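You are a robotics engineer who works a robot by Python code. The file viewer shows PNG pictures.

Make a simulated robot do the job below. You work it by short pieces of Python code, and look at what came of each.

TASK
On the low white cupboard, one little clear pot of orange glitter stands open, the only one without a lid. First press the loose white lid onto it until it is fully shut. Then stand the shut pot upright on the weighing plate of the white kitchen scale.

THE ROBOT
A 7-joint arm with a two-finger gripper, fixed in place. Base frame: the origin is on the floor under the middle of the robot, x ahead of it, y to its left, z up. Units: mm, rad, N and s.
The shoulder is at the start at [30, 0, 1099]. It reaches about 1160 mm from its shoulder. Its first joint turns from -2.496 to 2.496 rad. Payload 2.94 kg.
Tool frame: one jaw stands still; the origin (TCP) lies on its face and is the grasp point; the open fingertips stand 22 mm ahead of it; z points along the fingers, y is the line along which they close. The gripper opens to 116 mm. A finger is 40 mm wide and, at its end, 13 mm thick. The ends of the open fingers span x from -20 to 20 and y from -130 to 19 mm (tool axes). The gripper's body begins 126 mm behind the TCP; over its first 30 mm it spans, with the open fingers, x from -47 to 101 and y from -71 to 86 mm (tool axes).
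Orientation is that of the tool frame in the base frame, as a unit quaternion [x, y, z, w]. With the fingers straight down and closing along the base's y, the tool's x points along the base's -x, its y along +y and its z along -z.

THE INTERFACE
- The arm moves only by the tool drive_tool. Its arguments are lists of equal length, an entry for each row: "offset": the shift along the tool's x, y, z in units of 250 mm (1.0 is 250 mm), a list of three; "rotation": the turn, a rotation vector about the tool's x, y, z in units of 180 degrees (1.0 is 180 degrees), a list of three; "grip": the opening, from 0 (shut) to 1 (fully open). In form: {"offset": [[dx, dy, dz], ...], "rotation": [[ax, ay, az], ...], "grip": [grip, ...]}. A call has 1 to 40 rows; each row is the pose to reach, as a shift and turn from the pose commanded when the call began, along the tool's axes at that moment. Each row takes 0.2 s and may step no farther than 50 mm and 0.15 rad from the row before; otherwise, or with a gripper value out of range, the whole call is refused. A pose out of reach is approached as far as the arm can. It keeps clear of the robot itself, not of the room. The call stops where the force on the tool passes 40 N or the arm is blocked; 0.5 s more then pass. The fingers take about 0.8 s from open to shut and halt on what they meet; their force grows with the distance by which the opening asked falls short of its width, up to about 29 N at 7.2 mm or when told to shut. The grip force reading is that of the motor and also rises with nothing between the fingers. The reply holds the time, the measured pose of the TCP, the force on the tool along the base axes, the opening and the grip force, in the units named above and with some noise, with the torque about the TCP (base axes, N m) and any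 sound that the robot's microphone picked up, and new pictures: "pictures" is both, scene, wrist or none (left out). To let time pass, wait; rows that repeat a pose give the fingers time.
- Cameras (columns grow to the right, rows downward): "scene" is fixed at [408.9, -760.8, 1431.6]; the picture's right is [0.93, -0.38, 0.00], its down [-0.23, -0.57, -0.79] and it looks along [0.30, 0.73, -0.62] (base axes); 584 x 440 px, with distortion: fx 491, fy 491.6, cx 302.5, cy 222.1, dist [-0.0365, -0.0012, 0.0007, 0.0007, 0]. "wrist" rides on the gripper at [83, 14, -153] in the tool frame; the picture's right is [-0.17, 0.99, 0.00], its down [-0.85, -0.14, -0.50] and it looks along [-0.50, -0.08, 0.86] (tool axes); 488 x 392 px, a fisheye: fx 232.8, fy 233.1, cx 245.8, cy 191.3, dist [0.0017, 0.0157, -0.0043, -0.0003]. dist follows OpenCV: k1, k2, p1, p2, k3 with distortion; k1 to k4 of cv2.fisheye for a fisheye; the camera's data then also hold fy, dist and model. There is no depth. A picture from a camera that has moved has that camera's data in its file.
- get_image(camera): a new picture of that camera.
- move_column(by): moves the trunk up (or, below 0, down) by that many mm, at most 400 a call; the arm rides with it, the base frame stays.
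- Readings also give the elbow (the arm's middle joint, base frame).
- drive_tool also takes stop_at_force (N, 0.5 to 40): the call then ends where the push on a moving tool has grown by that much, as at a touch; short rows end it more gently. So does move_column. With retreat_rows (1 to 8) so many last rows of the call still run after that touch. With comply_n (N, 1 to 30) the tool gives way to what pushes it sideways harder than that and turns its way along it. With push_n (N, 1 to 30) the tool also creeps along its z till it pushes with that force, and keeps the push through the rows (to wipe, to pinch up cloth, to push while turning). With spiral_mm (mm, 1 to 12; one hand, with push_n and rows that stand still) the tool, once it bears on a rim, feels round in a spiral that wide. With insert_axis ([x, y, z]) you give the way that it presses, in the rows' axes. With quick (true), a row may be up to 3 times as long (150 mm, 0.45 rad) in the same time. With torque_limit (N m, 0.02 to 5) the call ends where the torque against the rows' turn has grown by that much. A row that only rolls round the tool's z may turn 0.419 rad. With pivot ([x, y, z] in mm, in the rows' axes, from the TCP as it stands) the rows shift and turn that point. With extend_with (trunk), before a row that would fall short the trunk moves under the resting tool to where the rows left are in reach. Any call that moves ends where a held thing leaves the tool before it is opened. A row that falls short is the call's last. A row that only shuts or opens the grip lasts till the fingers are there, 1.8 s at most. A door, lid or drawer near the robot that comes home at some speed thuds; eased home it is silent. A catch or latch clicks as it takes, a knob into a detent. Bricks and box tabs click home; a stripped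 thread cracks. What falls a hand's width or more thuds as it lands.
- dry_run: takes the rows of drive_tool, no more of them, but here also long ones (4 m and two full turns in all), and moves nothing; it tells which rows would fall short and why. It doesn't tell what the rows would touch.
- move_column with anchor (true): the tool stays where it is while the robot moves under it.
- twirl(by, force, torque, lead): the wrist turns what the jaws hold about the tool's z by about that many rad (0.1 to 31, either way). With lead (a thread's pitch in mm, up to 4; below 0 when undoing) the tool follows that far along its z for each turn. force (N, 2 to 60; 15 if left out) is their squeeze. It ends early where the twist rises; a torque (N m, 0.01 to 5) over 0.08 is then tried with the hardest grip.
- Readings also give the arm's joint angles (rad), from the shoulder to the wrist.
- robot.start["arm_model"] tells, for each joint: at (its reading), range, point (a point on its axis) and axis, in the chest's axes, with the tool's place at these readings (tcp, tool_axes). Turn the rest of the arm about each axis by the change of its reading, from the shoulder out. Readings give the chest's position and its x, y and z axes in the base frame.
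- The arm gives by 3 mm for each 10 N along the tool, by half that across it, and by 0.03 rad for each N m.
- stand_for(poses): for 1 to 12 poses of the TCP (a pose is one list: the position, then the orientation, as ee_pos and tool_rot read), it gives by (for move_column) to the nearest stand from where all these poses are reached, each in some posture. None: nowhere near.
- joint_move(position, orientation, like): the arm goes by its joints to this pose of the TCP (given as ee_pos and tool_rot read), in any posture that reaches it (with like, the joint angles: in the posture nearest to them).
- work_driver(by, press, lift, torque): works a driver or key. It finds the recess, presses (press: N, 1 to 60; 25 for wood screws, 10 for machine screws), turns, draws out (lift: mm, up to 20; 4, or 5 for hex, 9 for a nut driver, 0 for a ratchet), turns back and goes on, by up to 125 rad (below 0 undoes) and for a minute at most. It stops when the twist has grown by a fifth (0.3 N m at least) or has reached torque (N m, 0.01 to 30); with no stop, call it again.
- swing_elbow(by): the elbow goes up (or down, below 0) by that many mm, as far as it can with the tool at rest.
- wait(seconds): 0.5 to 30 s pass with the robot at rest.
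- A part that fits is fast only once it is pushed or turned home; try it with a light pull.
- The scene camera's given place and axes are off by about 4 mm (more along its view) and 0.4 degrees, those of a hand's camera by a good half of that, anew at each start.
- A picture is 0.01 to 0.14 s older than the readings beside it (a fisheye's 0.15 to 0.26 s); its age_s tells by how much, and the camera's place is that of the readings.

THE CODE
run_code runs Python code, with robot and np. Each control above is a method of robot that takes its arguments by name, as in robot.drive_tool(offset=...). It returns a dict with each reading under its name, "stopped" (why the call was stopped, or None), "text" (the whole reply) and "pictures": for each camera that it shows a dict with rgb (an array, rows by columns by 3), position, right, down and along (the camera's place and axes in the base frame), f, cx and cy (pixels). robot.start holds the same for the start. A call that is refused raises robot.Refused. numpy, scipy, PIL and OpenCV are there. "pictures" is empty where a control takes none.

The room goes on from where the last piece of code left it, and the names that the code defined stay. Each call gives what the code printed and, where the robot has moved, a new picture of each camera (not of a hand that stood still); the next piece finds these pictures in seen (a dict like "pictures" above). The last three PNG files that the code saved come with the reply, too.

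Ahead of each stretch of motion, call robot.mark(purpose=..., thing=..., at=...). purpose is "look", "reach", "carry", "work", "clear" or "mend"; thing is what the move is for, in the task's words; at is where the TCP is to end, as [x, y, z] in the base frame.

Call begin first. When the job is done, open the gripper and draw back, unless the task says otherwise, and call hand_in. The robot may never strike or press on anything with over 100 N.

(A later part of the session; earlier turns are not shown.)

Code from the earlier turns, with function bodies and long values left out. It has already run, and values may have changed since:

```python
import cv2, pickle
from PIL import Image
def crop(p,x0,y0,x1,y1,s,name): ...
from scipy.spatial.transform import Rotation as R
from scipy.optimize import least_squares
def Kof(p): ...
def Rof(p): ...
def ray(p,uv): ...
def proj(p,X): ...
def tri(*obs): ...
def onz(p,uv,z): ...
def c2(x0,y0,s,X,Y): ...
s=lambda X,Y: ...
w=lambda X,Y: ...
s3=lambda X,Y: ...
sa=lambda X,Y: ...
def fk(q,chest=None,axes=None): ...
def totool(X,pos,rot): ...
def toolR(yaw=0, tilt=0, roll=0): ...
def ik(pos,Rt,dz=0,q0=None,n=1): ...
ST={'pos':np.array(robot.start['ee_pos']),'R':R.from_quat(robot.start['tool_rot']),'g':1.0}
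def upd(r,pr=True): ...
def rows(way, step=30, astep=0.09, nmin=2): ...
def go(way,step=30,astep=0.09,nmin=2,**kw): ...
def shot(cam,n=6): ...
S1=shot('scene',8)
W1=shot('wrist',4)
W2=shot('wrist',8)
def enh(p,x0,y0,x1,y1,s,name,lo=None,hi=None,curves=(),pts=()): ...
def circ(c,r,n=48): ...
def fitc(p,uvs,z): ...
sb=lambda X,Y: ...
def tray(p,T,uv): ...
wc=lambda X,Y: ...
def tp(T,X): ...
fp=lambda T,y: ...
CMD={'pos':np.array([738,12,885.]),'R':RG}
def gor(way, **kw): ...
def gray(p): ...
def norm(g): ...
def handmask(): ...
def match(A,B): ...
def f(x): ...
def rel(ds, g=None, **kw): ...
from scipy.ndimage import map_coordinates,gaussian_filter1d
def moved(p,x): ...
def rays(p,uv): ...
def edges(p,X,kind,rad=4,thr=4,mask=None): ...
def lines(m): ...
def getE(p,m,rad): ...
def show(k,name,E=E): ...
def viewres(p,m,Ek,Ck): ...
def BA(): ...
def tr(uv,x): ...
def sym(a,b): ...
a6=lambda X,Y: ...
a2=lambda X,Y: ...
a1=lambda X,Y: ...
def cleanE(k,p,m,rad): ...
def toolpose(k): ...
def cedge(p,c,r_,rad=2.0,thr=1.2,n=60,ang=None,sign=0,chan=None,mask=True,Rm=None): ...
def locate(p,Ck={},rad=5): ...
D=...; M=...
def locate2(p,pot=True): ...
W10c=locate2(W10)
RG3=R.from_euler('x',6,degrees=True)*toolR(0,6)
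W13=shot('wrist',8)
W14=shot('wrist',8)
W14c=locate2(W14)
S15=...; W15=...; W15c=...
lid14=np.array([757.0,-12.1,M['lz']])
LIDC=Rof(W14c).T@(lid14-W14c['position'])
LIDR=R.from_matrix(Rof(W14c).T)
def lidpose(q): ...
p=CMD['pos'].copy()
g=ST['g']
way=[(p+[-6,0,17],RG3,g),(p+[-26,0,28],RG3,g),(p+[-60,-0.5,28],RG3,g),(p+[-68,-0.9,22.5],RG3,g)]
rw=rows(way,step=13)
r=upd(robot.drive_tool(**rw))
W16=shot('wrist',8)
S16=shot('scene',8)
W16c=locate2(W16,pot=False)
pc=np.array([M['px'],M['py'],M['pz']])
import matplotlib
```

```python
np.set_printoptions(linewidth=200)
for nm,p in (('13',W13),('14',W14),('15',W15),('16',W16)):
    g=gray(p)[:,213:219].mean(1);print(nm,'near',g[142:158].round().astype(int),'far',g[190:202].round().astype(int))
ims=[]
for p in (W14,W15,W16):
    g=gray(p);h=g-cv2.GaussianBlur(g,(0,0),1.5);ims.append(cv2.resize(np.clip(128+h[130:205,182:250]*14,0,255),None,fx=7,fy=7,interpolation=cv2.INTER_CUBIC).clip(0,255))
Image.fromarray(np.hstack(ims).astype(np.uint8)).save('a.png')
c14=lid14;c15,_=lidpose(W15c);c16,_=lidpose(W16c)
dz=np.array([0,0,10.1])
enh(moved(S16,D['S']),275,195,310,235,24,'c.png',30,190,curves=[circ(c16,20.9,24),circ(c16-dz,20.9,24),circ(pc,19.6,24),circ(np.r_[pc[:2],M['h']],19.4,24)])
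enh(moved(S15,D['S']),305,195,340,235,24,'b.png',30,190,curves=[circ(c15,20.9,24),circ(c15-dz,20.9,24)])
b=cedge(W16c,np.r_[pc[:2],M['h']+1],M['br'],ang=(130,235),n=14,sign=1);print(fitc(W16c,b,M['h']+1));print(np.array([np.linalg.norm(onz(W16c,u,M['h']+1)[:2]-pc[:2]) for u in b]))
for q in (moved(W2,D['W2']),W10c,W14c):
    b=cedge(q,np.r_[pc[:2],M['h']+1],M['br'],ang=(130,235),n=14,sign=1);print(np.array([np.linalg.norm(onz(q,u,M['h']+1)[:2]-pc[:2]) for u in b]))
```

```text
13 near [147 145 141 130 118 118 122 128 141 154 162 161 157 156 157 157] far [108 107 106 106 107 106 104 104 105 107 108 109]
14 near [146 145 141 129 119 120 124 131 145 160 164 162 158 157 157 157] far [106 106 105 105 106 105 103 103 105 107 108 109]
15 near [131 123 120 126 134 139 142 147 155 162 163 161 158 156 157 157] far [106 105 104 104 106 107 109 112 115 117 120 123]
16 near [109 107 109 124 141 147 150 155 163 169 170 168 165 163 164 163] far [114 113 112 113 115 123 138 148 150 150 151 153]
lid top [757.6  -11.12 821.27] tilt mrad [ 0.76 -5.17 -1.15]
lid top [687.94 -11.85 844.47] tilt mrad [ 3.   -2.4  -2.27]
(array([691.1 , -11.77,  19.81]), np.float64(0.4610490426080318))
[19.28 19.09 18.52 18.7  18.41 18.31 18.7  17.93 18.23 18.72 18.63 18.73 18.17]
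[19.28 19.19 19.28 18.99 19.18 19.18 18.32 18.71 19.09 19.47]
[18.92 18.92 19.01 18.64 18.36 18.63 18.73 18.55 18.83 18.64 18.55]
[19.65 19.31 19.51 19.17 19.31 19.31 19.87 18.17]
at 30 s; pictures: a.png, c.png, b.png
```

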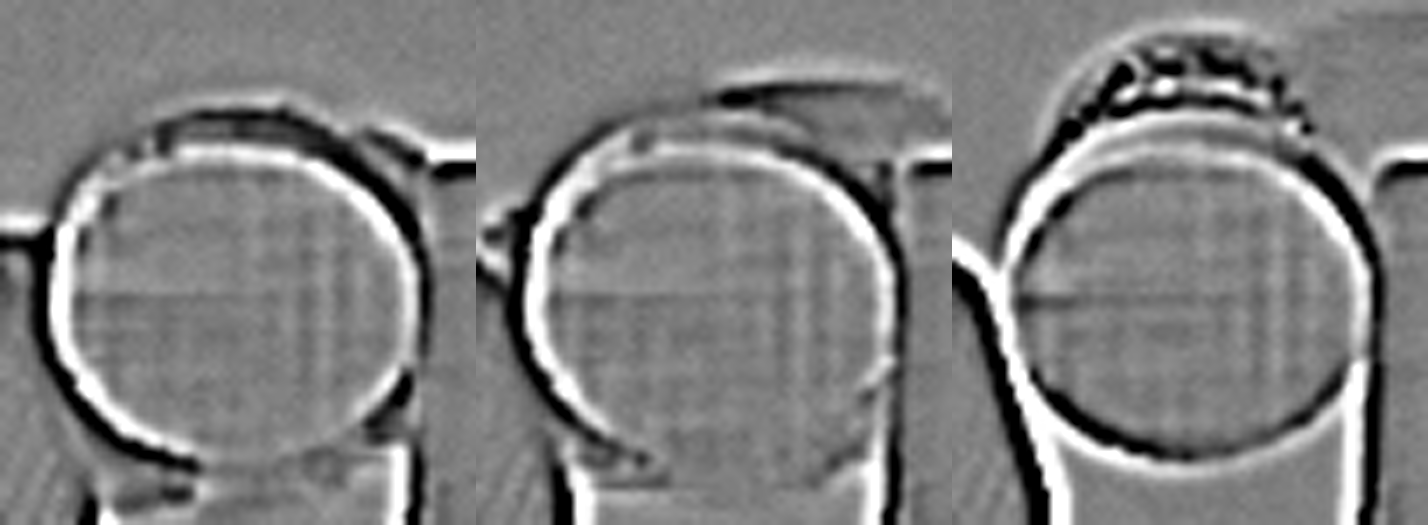

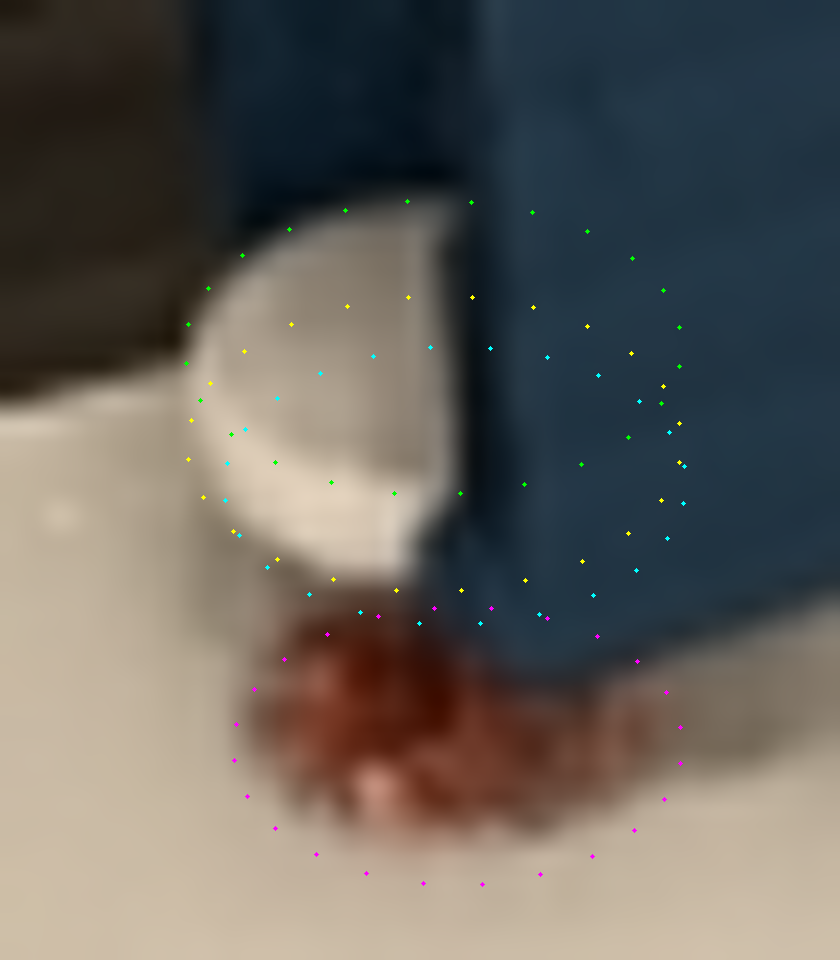

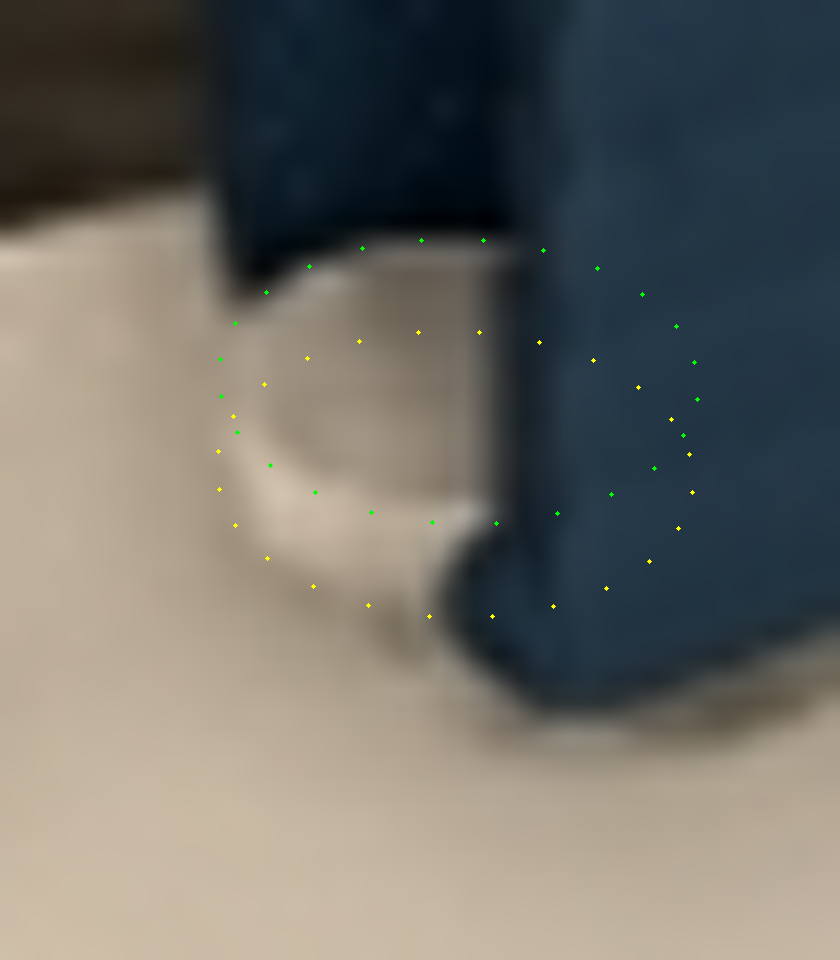

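```python
def look(tag=''):
    w_=shot('wrist',8);s_=shot('scene',8);q=locate2(w_,pot=False);c,Rl=lidpose(q)
    b=cedge(q,np.r_[pc[:2],M['h']+1],M['br'],ang=(130,235),n=14,sign=1)
    if len(b):print('pot foot radii',np.array([np.linalg.norm(onz(q,u,M['h']+1)[:2]-pc[:2]) for u in b]))
    enh(q,170,115,265,205,11,'b.png',20,200,pts=proj(W14c,circ(lid14,20.9)),curves=[circ(np.r_[pc[:2],M['h']],19.4,24)])
    s_=moved(s_,D['S']);enh(s_,270,190,320,235,20,'c.png',30,190,curves=[circ(c,20.9,24),circ(c-dz,20.9,24),circ(np.r_[pc[:2],M['h']],19.4,24)])
    return q,s_
r=rel([[1.4,-0.2,-1.5],[2,-0.3,-3],[2,-0.3,-3]])
W17,S17=look()
```

```text
time: 30.4
ee_pos: [699.9, 10.7, 853.4]
tool_rot: [0.002, 0.997, 0.051, 0.055]
wrist_force: [0.2, -0.4, -0.6]
wrist_torque: [0.0, 0.04, 0.02]
grip_width: 42.7
grasp_force: 16.1
joint angles: [0.241, 0.34, -0.157, 0.229, 0.295, 0.361, -0.084]
elbow: [465.3, -15.5, 1272.0]
joints allow a turn about the tool's z of: [2.967, -3.142]
trunk travel left (down, up): [-129.0, 361.0]
chest position: [3.3, -0.8, 1034.2]
chest axes: [[1.0, 0.0, -0.0022], [0.0, 1.0, 0.0001], [0.0022, -0.0001, 1.0]]
corr [ 0.39  1.21  0.56 -1.89  3.92  1.07] tcp [699.03   9.18 854.16] rot vs cmd [-2.59  1.3   1.75]
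lid top [690.83 -11.99 842.  ] tilt mrad [ 3.2  -2.68 -1.54]
pot foot radii [20.39 19.28 19.1  18.81 19.   18.72 18.82 18.92 18.83 18.55]
at 30 s; pictures: scene, wrist, b.png, c.png
```

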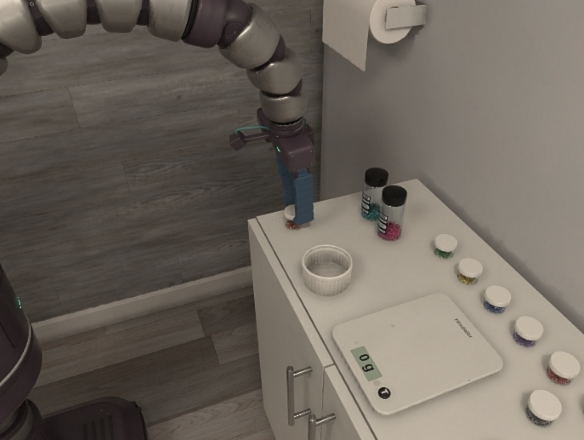

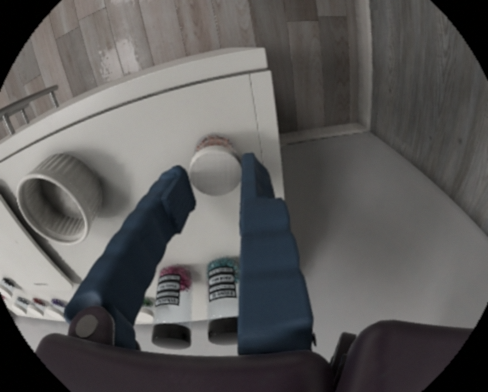

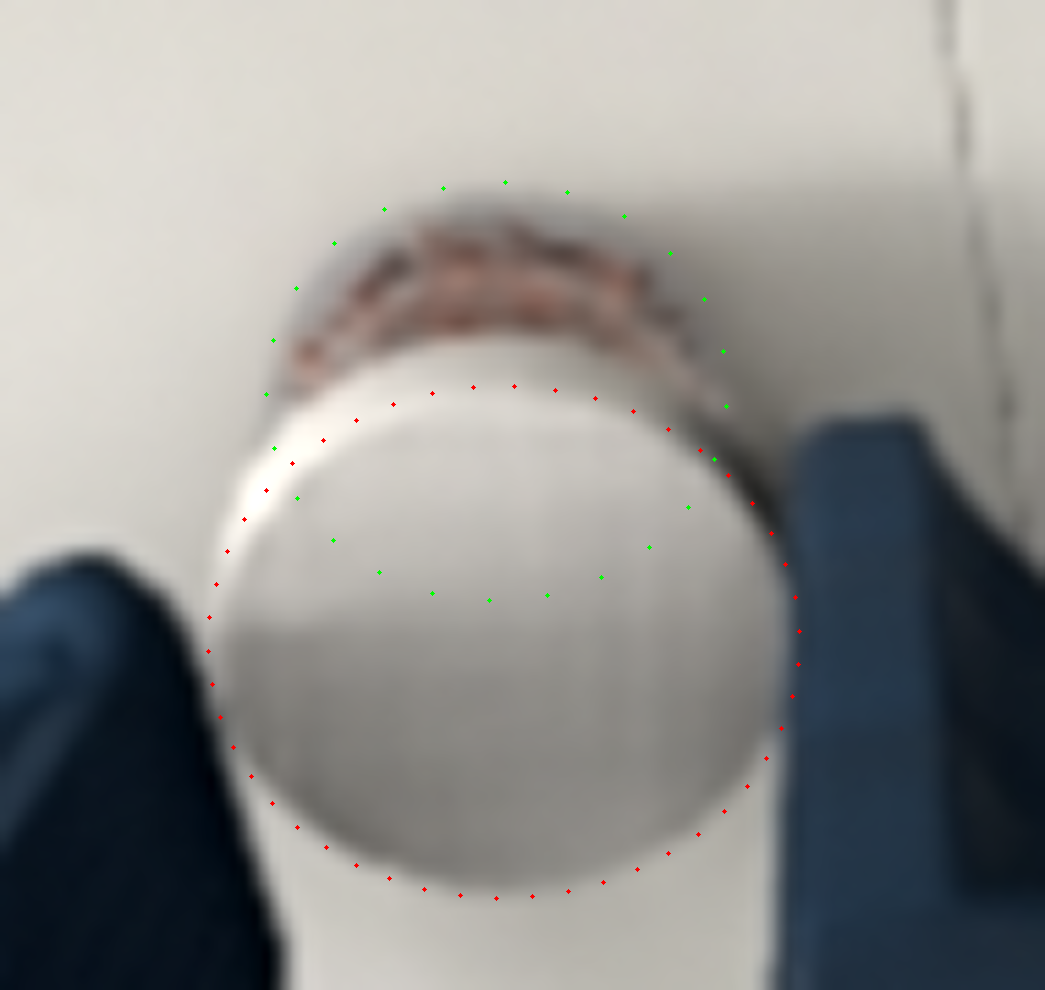

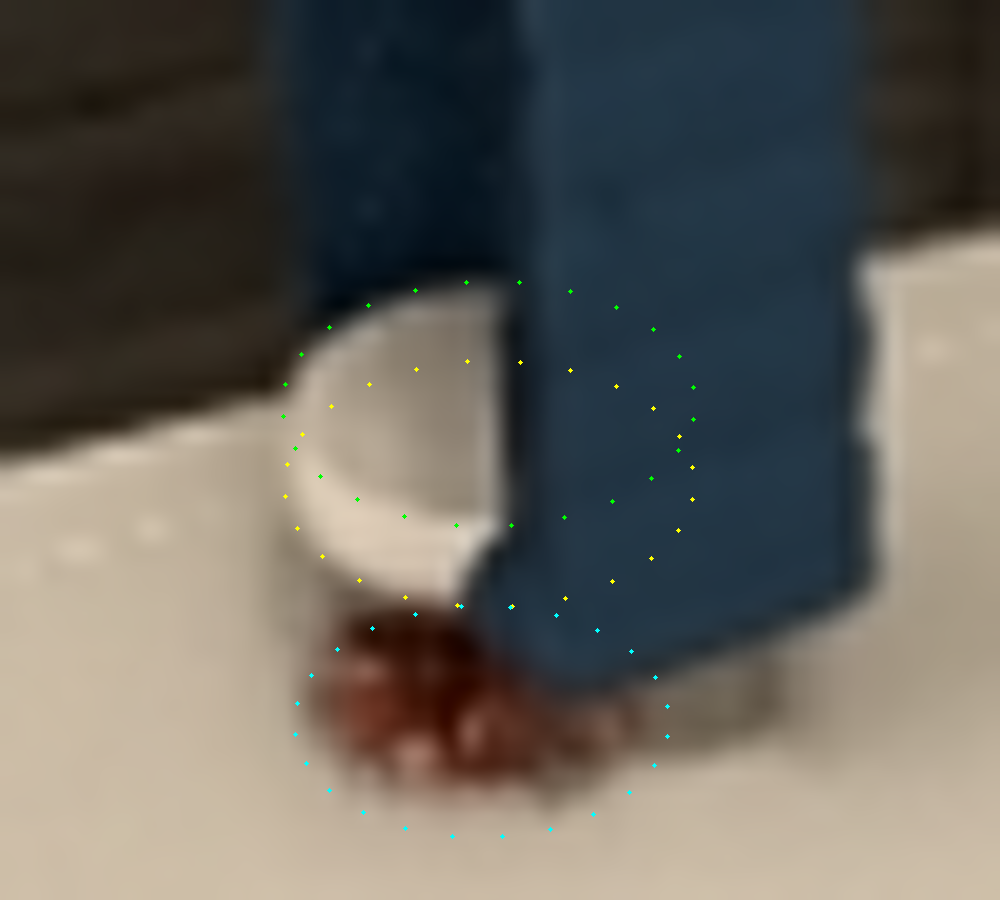

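```python
robot.mark(purpose='work',thing='loose white lid onto the pot of orange glitter',at=[698,9,844])
r=rel([[-0.8,-0.2,-z] for z in np.arange(0.7,13,1.0)],stop_at_force=3)
W18,S18=look()
```

```text
time: 31.5
ee_pos: [698.2, 9.5, 854.2]
tool_rot: [0.002, 0.997, 0.051, 0.055]
wrist_force: [-0.3, -0.2, 2.1]
wrist_torque: [-0.02, 0.05, -0.05]
grip_width: 42.7
grasp_force: 16.0
joint angles: [0.241, 0.339, -0.157, 0.23, 0.297, 0.36, -0.086]
elbow: [466.5, -15.3, 1271.9]
joints allow a turn about the tool's z of: [2.967, -3.142]
trunk travel left (down, up): [-129.0, 361.0]
chest position: [3.3, -0.8, 1034.2]
chest axes: [[1.0, 0.0, -0.0022], [0.0, 1.0, 0.0001], [0.0022, -0.0001, 1.0]]
stopped in row 3: the force on the tool changed by as much as was asked; the commanded pose now lies on the row's line, as far along as the tool got
corr [-0.64  1.12  0.26 -2.02  5.52  1.4 ] tcp [697.65   9.44 853.65] rot vs cmd [-4.03  2.43  1.36]
lid top [689.42 -11.75 841.53] tilt mrad [ 1.76 -1.55 -1.93]
pot foot radii [19.93 20.31 20.03 19.66 19.47 19.66 20.02 19.56 19.01]
at 32 s; pictures: scene, wrist, b.png, c.png
```

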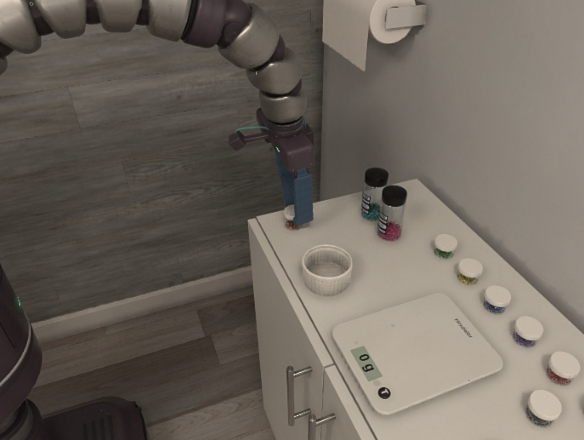

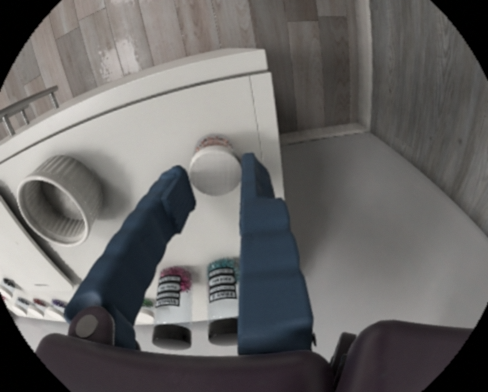

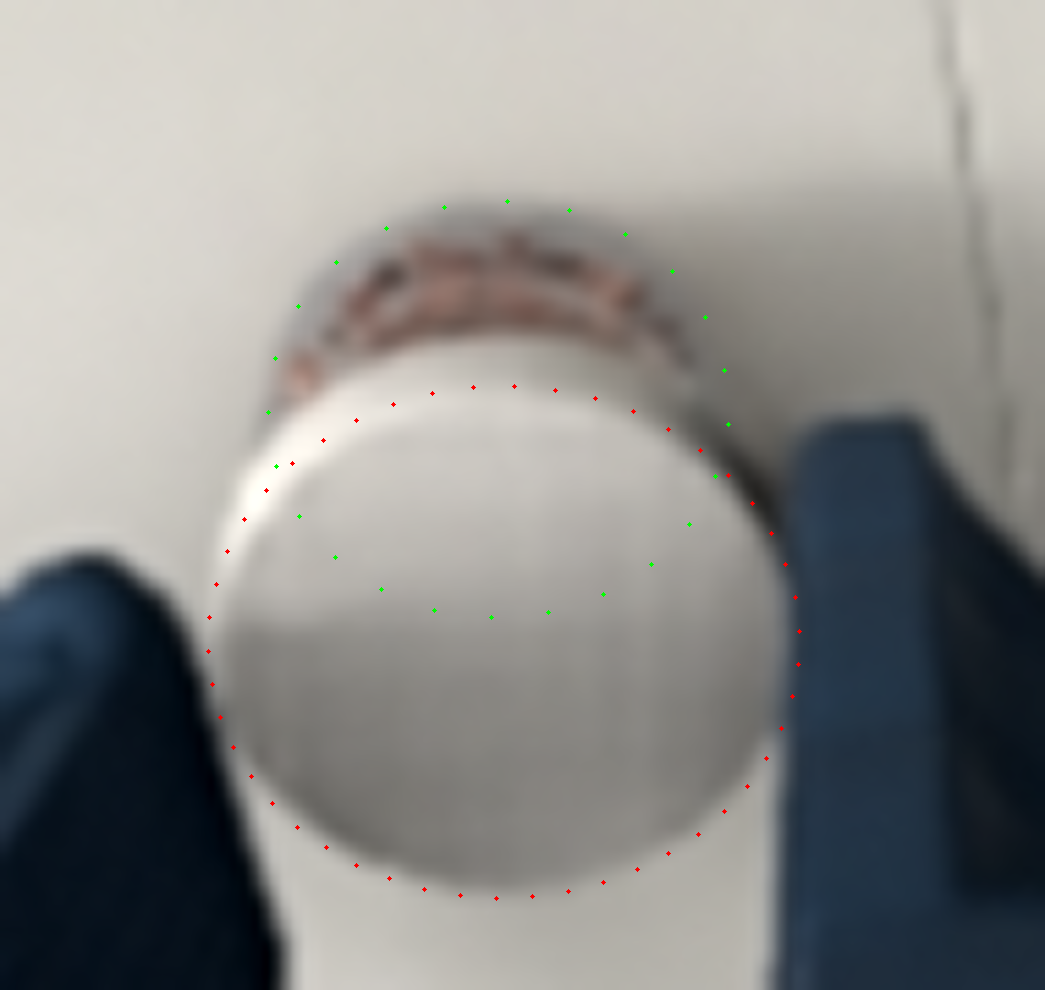

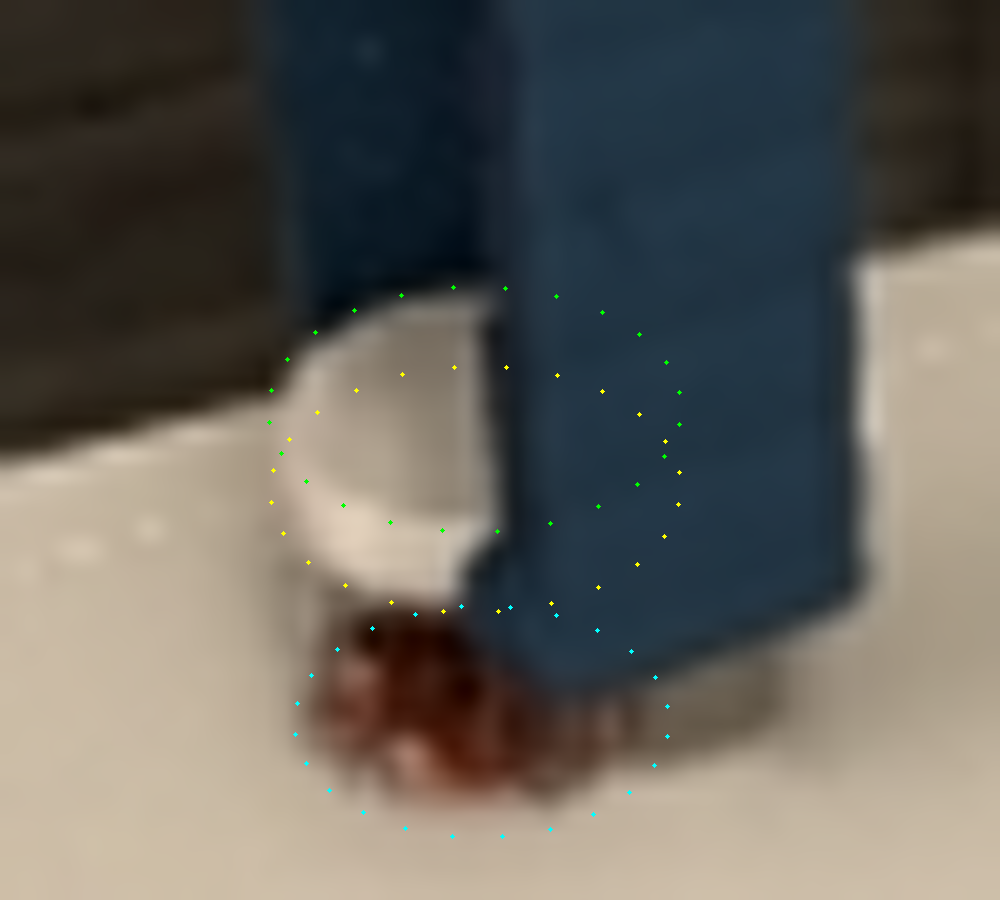

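```python
ax=RG3.inv().apply([0,0,-1]).tolist()
r=rel([[0,0,0]]*6,g=np.array([38.7,38.7,35.2,35.2,35.2,35.2])/116,push_n=14,insert_axis=ax)
W19,S19=look()
```

```text
time: 32.9
ee_pos: [699.0, 10.4, 853.5]
tool_rot: [0.002, 0.997, 0.05, 0.056]
wrist_force: [-0.9, 0.5, 13.2]
mean force: [-0.68, 0.28, 11.52]
wrist_torque: [-0.23, 0.14, -0.02]
grip_width: 42.5
grasp_force: 28.1
joint angles: [0.241, 0.34, -0.157, 0.229, 0.293, 0.36, -0.082]
elbow: [467.9, -14.4, 1271.3]
joints allow a turn about the tool's z of: [2.967, -3.142]
trunk travel left (down, up): [-129.0, 361.0]
chest position: [1.6, 0.9, 1034.9]
chest axes: [[1.0, 0.0, -0.0013], [0.0, 1.0, 0.0001], [0.0013, -0.0001, 1.0]]
corr [ 0.45  0.42  0.27 -2.67  4.9   2.28] tcp [699.21   9.03 852.64] rot vs cmd [-5.6   0.57  0.44]
lid top [690.98 -12.17 840.54] tilt mrad [ 0.19 -3.43 -2.85]
pot foot radii [19.1  19.   19.   17.68 18.72 19.29 19.29 18.47]
at 33 s; pictures: scene, wrist, b.png, c.png
```

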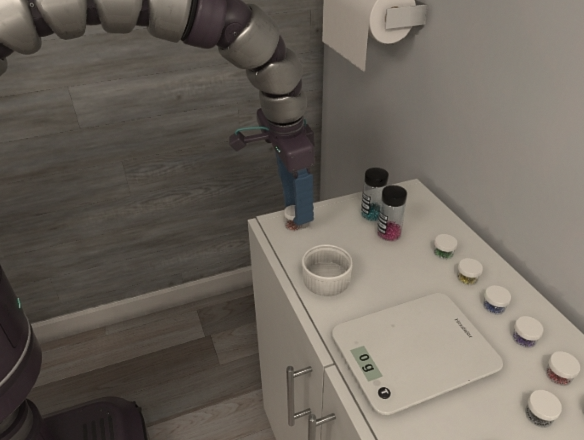

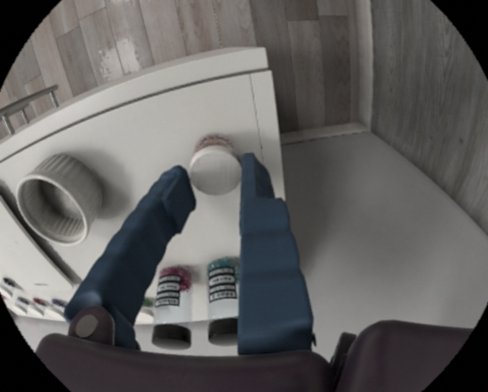

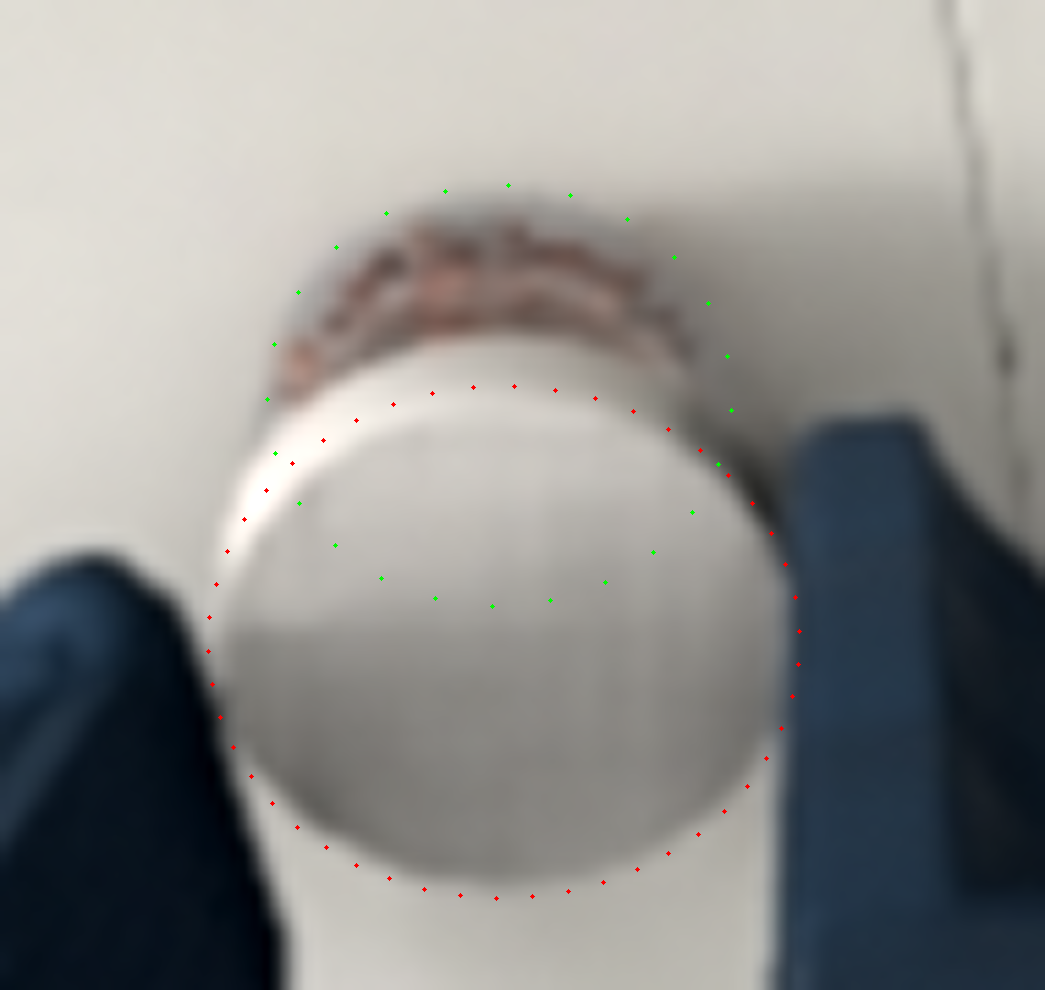

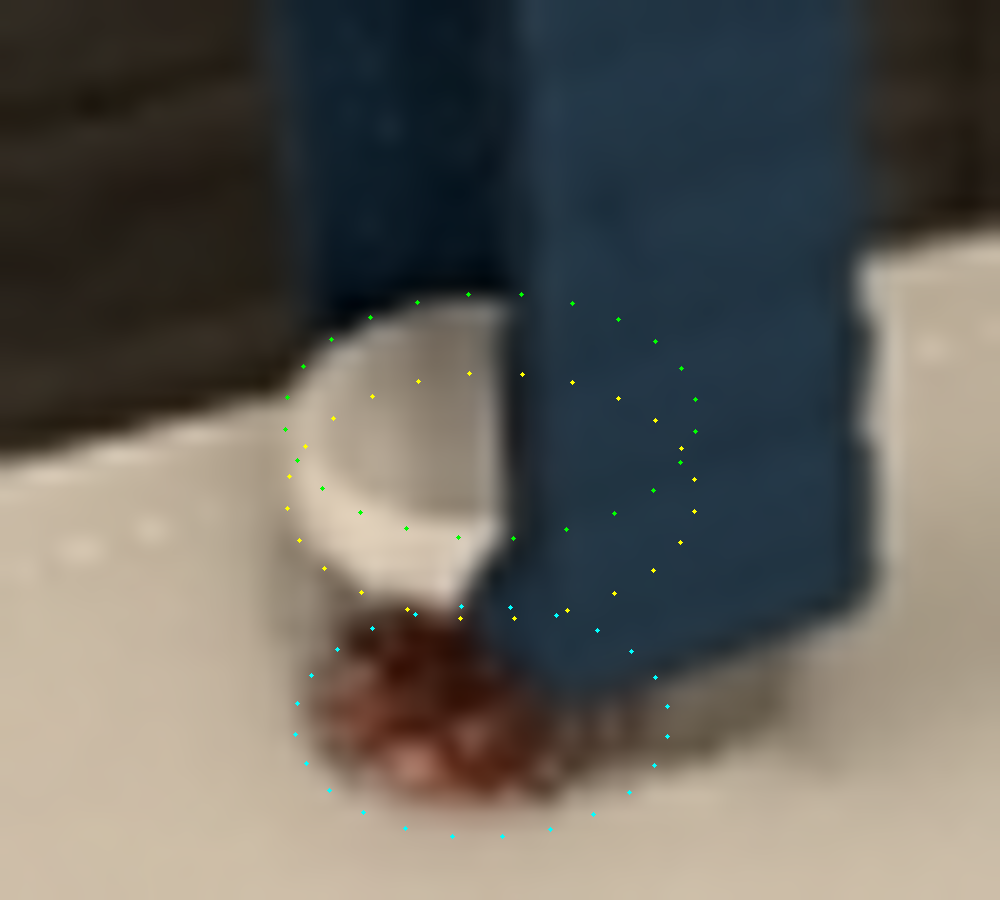

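```python
for nm,p in (('16',W16),('17',W17),('18',W18),('19',W19)):
    g=gray(p)[:,213:219].mean(1);print(nm,'near',g[142:158].round().astype(int),'far',g[190:202].round().astype(int))
    g=gray(p)[168:173].mean(0);print('   left',g[185:195].round().astype(int),'right',g[237:246].round().astype(int))
enh(S1,505,335,584,435,10,'a.png',20,200)
enh(S1,420,220,560,360,7,'b.png',20,200)
Wm=moved(W1,D['W1']);enh(Wm,0,255,70,315,14,'c.png',20,220)
```

```text
16 near [109 107 109 124 141 147 150 155 163 169 170 168 165 163 164 163] far [114 113 112 113 115 123 138 148 150 150 151 153]
   left [ 81 114 140 154 157 148 139 136 137 139] right [117 115 114 108  91  68  62  62  61]
17 near [ 95  88  92 115 139 146 148 153 161 168 169 167 163 162 162 162] far [114 112 112 112 114 122 136 146 148 148 149 150]
   left [ 81 113 137 151 156 149 140 137 137 140] right [117 115 114 108  91  68  62  62  61]
18 near [ 94  88  92 113 136 142 145 150 158 164 165 164 160 159 159 159] far [111 110 110 110 112 119 133 141 144 144 145 146]
   left [ 78 109 133 147 152 144 135 132 133 135] right [114 112 112 105  88  66  60  61  60]
19 near [ 95  88  93 116 139 146 148 153 160 166 167 165 161 160 161 161] far [112 111 111 111 115 127 139 144 146 147 148 148]
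   left [ 66  97 130 149 153 147 139 136 137 139] right [115 114 113 108  92  68  61  62  61]
at 33 s; pictures: a.png, b.png, c.png
```

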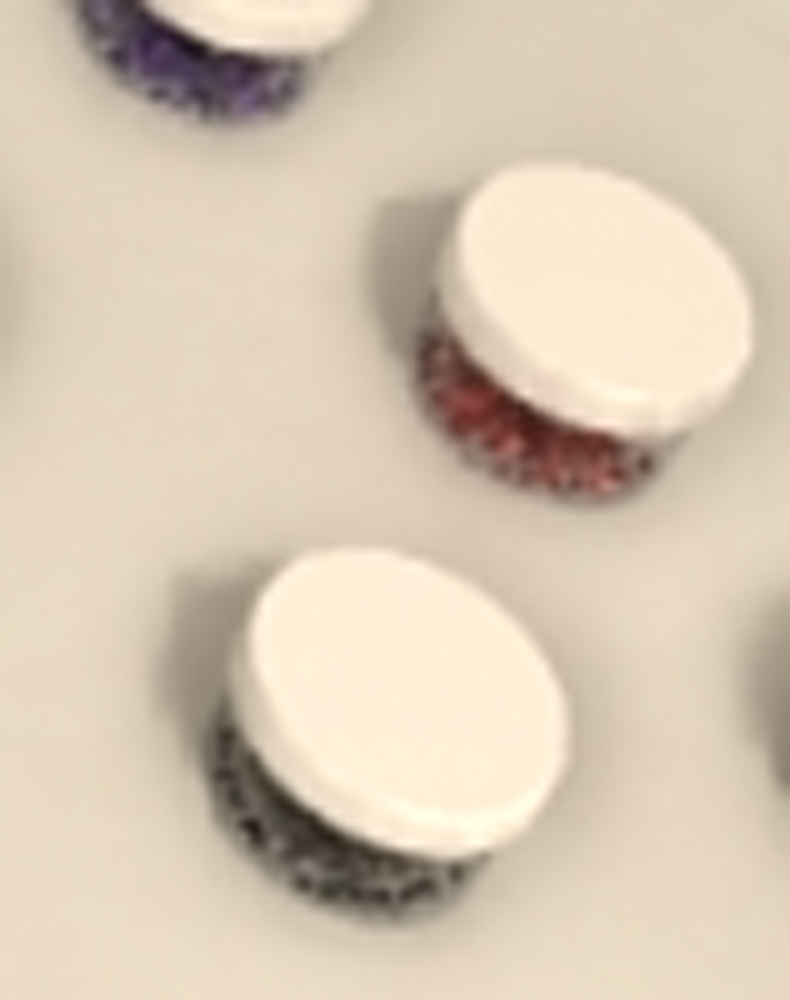

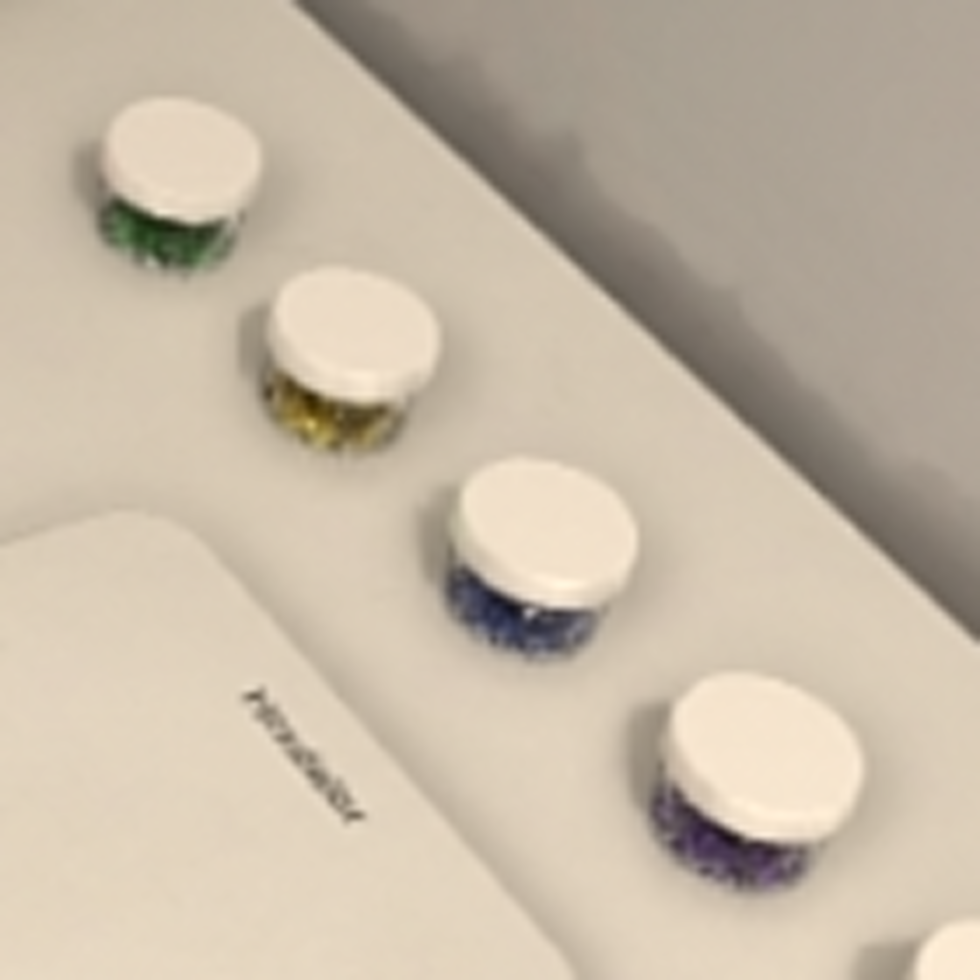

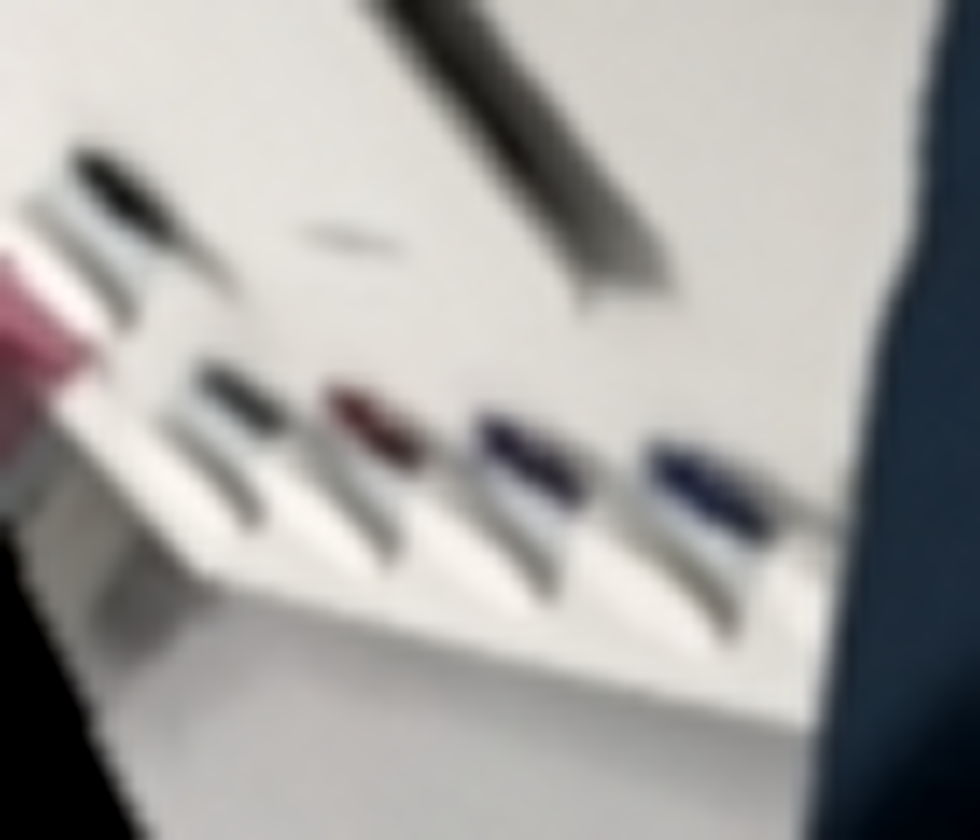

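```python
Sc=moved(S1,D['S'])
A=lambda q:c2(505,335,10,*q);B=lambda q:c2(420,220,7,*q)
data={'black':([A(q) for q in [(248,630),(275,575),(350,546),(430,565),(510,620),(560,690),(568,740),(545,790),(470,818),(380,795),(300,738),(258,680)]],[A(q) for q in [(205,760),(228,830),(290,893),(350,920),(400,925),(450,905)]],[A(q) for q in [(232,720),(280,785),(350,835),(420,857),(480,855)]]),
'red':([A(q) for q in [(455,235),(485,183),(555,161),(635,182),(710,240),(748,300),(750,345),(725,385),(660,402),(580,380),(500,325),(465,275)]],[A(q) for q in [(413,370),(435,425),(490,478),(550,503),(600,508),(645,485)]],[A(q) for q in [(445,325),(490,378),(560,420),(630,440),(680,432)]]),
'purple':([B(q) for q in [(668,730),(690,688),(740,671),(805,690),(850,730),(863,770),(840,805),(790,815),(730,798),(685,765)]],[B(q) for q in [(648,815),(668,855),(710,884),(755,894),(795,880)]],[B(q) for q in [(668,785),(705,818),(750,838),(800,843)]])}
for k,(top,bot,sk) in data.items():
    def f(x):
        d=lambda uv,z:np.linalg.norm(np.array([onz(Sc,u,z)[:2] for u in uv])-x[:2],axis=1)
        return np.r_[d(top,x[2])-x[3],d(bot,M['h']+0.5)-(x[3]-1.9),d(sk,x[4])-x[3]]
    x0=np.r_[onz(Sc,np.mean(top,0),835)[:2],835,21,826];s_=least_squares(f,x0);print(k,s_.x,np.abs(s_.fun).max())
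```

```text
black [ 853.48 -540.49  832.13   20.55  821.78] 0.6731519257277725
red [ 929.15 -500.26  831.43   20.68  821.62] 0.6893682005571726
purple [ 928.9  -424.37  831.34   20.93  821.65] 0.9980644155727525
at 33 s; pictures: none, as the robot has not moved
```

```python
def ortho(p,z,c=(689.6,-12.2),half=24,res=0.2):
    xs=np.arange(-half,half+1e-6,res);Y,X=np.meshgrid(xs,xs);uv=proj(p,np.c_[X.ravel()+c[0],Y.ravel()+c[1],np.full(X.size,z)])
    return np.stack([map_coordinates(p['rgbf'][...,k],[uv[:,1],uv[:,0]],order=3).reshape(X.shape) for k in range(3)],-1).astype(np.float32),uv.reshape(*X.shape,2),X,Y
lidsil=np.zeros((392*4,488*4),np.uint8);hull=cv2.convexHull(((np.vstack([proj(W14c,circ(lid14,22.2)),proj(W14c,circ(lid14-dz,22.2))]))*4).astype(np.int32));cv2.fillConvexPoly(lidsil,hull,1)
def potshift(ref,cur,z=805.5,both=False):
    a,uva,X,Y=ortho(ref,z);b,uv,_,_=ortho(cur,z)
    m=(np.hypot(X,Y)<20.5)&(lidsil[(uv[...,1]*4).astype(int),(uv[...,0]*4).astype(int)]==0)
    def feat(i):
        l=np.log(np.clip(i,1,None));f1=l[...,0]-l[...,2];f2=l.mean(2)
        return [(f1-cv2.GaussianBlur(f1,(0,0),12))*1.5,f2-cv2.GaussianBlur(f2,(0,0),7)]
    fa,fb=feat(a),feat(b);I,J=np.nonzero(m);vb=np.concatenate([f_[I,J]-f_[I,J].mean() for f_ in fb]);best=[]
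    for dx in np.arange(-12,12.1,.5):
        for dy in np.arange(-12,12.1,.5):
            va=[map_coordinates(f_,[I-dx,J-dy],order=1) for f_ in fa];va=np.concatenate([v-v.mean() for v in va]);best.append((va@vb/np.linalg.norm(va)/np.linalg.norm(vb),dx*.2,dy*.2))
    return np.array(max(best))
W2c=moved(W2,D['W2'])
for z in (804,805.5,807):
    print(z,'14 vs 10',potshift(W14c,W10c,z),'2 vs 10',potshift(W2c,W10c,z))
for nm,q in (('16',W16c),('17',W17),('18',W18),('19',W19)):
    print(nm,potshift(W10c,q),potshift(W14c,q),potshift(W2c,q),end=' ');lidpose(q)
Image.fromarray(np.clip(np.vstack([np.hstack([ortho(q,805.5,res=.12)[0] for q in row]) for row in ((W14c,W10c,W16c),(W17,W18,W19))])*1.3,0,255).astype(np.uint8)).save('a.png')
print('lid near bottom edge',onz(W14c,(215.5,145.15),M['h']),'far',onz(W14c,(215.5,195.5),M['lz']))
```

```text
804 14 vs 10 [0.67 0.5  0.1 ] 2 vs 10 [0.81 0.4  0.1 ]
805.5 14 vs 10 [0.68 0.3  0.  ] 2 vs 10 [0.81 0.3  0.  ]
807 14 vs 10 [ 0.68 -0.1  -0.1 ] 2 vs 10 [ 0.81  0.3  -0.2 ]
16 [ 0.59  0.5  -0.1 ] [ 0.68  0.1  -0.1 ] [0.54 0.5  0.  ] lid top [687.94 -11.85 844.47] tilt mrad [ 3.   -2.4  -2.27]
17 [0.66 0.5  0.  ] [0.63 0.3  0.1 ] [0.62 0.9  0.2 ] lid top [690.83 -11.99 842.  ] tilt mrad [ 3.2  -2.68 -1.54]
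18 [ 0.65 -0.5  -0.4 ] [ 0.68 -0.5  -0.4 ] [ 0.68 -0.1  -0.3 ] lid top [689.42 -11.75 841.53] tilt mrad [ 1.76 -1.55 -1.93]
19 [ 0.63  0.1  -0.6 ] [ 0.58 -0.1  -0.6 ] [ 0.6  0.4 -0.5] lid top [690.98 -12.17 840.54] tilt mrad [ 0.19 -3.43 -2.85]
lid near bottom edge [737.5   -7.41 801.52] far [776.78 -16.63 811.59]
at 33 s; pictures: a.png
```

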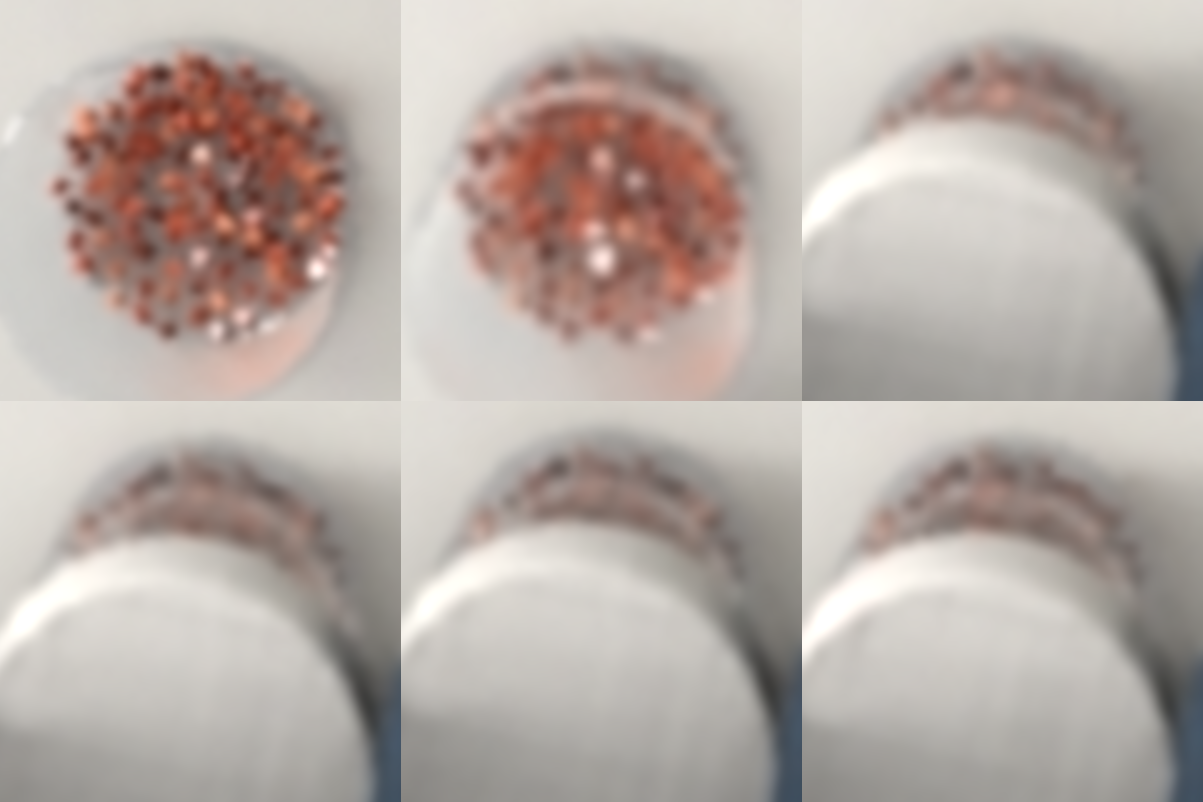

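```python
r=rel([[0,0,0],[-0.4,-0.2,0],[-0.8,-0.4,0],[-1.2,-0.6,0],[-1.5,-0.8,0],[-1.5,-0.8,0],[-1.5,-0.8,0]],push_n=7,insert_axis=ax)
W20,S20=look()
print(potshift(W10c,W20),potshift(W14c,W20),potshift(W19,W20))
def prof(p):
    g=gray(p)[:,213:219].mean(1);print('near',g[142:158].round().astype(int),'far',g[190:202].round().astype(int))
prof(W20)
```

```text
time: 34.5
ee_pos: [697.4, 8.6, 853.1]
tool_rot: [0.001, 0.997, 0.052, 0.057]
wrist_force: [2.4, 1.6, 7.2]
mean force: [1.66, 1.24, 7.08]
wrist_torque: [-0.16, 0.01, 0.04]
grip_width: 42.5
grasp_force: 27.8
joint angles: [0.239, 0.337, -0.154, 0.236, 0.302, 0.354, -0.098]
elbow: [468.5, -17.6, 1275.6]
joints allow a turn about the tool's z of: [2.967, -3.142]
trunk travel left (down, up): [-129.0, 361.0]
chest position: [1.4, 0.1, 1034.3]
chest axes: [[1.0, 0.0, -0.002], [0.0, 1.0, 0.0001], [0.002, -0.0001, 1.0]]
corr [ 1.01  1.24 -0.8  -1.71  6.86  0.84] tcp [697.92   8.24 853.41] rot vs cmd [-2.36 -1.92  2.66]
lid top [689.77 -12.95 841.23] tilt mrad [ 3.43 -5.9  -0.63]
pot foot radii [18.18 20.12 19.66 19.47 18.15 18.05 19.47 18.63 18.45 18.08 17.91 19.19]
[ 0.61 -0.8  -1.3 ] [ 0.56 -1.3  -1.3 ] [ 0.9 -1.  -0.8]
near [ 94  87  91 113 139 146 148 152 159 166 166 165 161 160 161 161] far [112 112 111 112 116 128 139 144 146 147 148 149]
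at 34 s; pictures: scene, wrist, b.png, c.png
```

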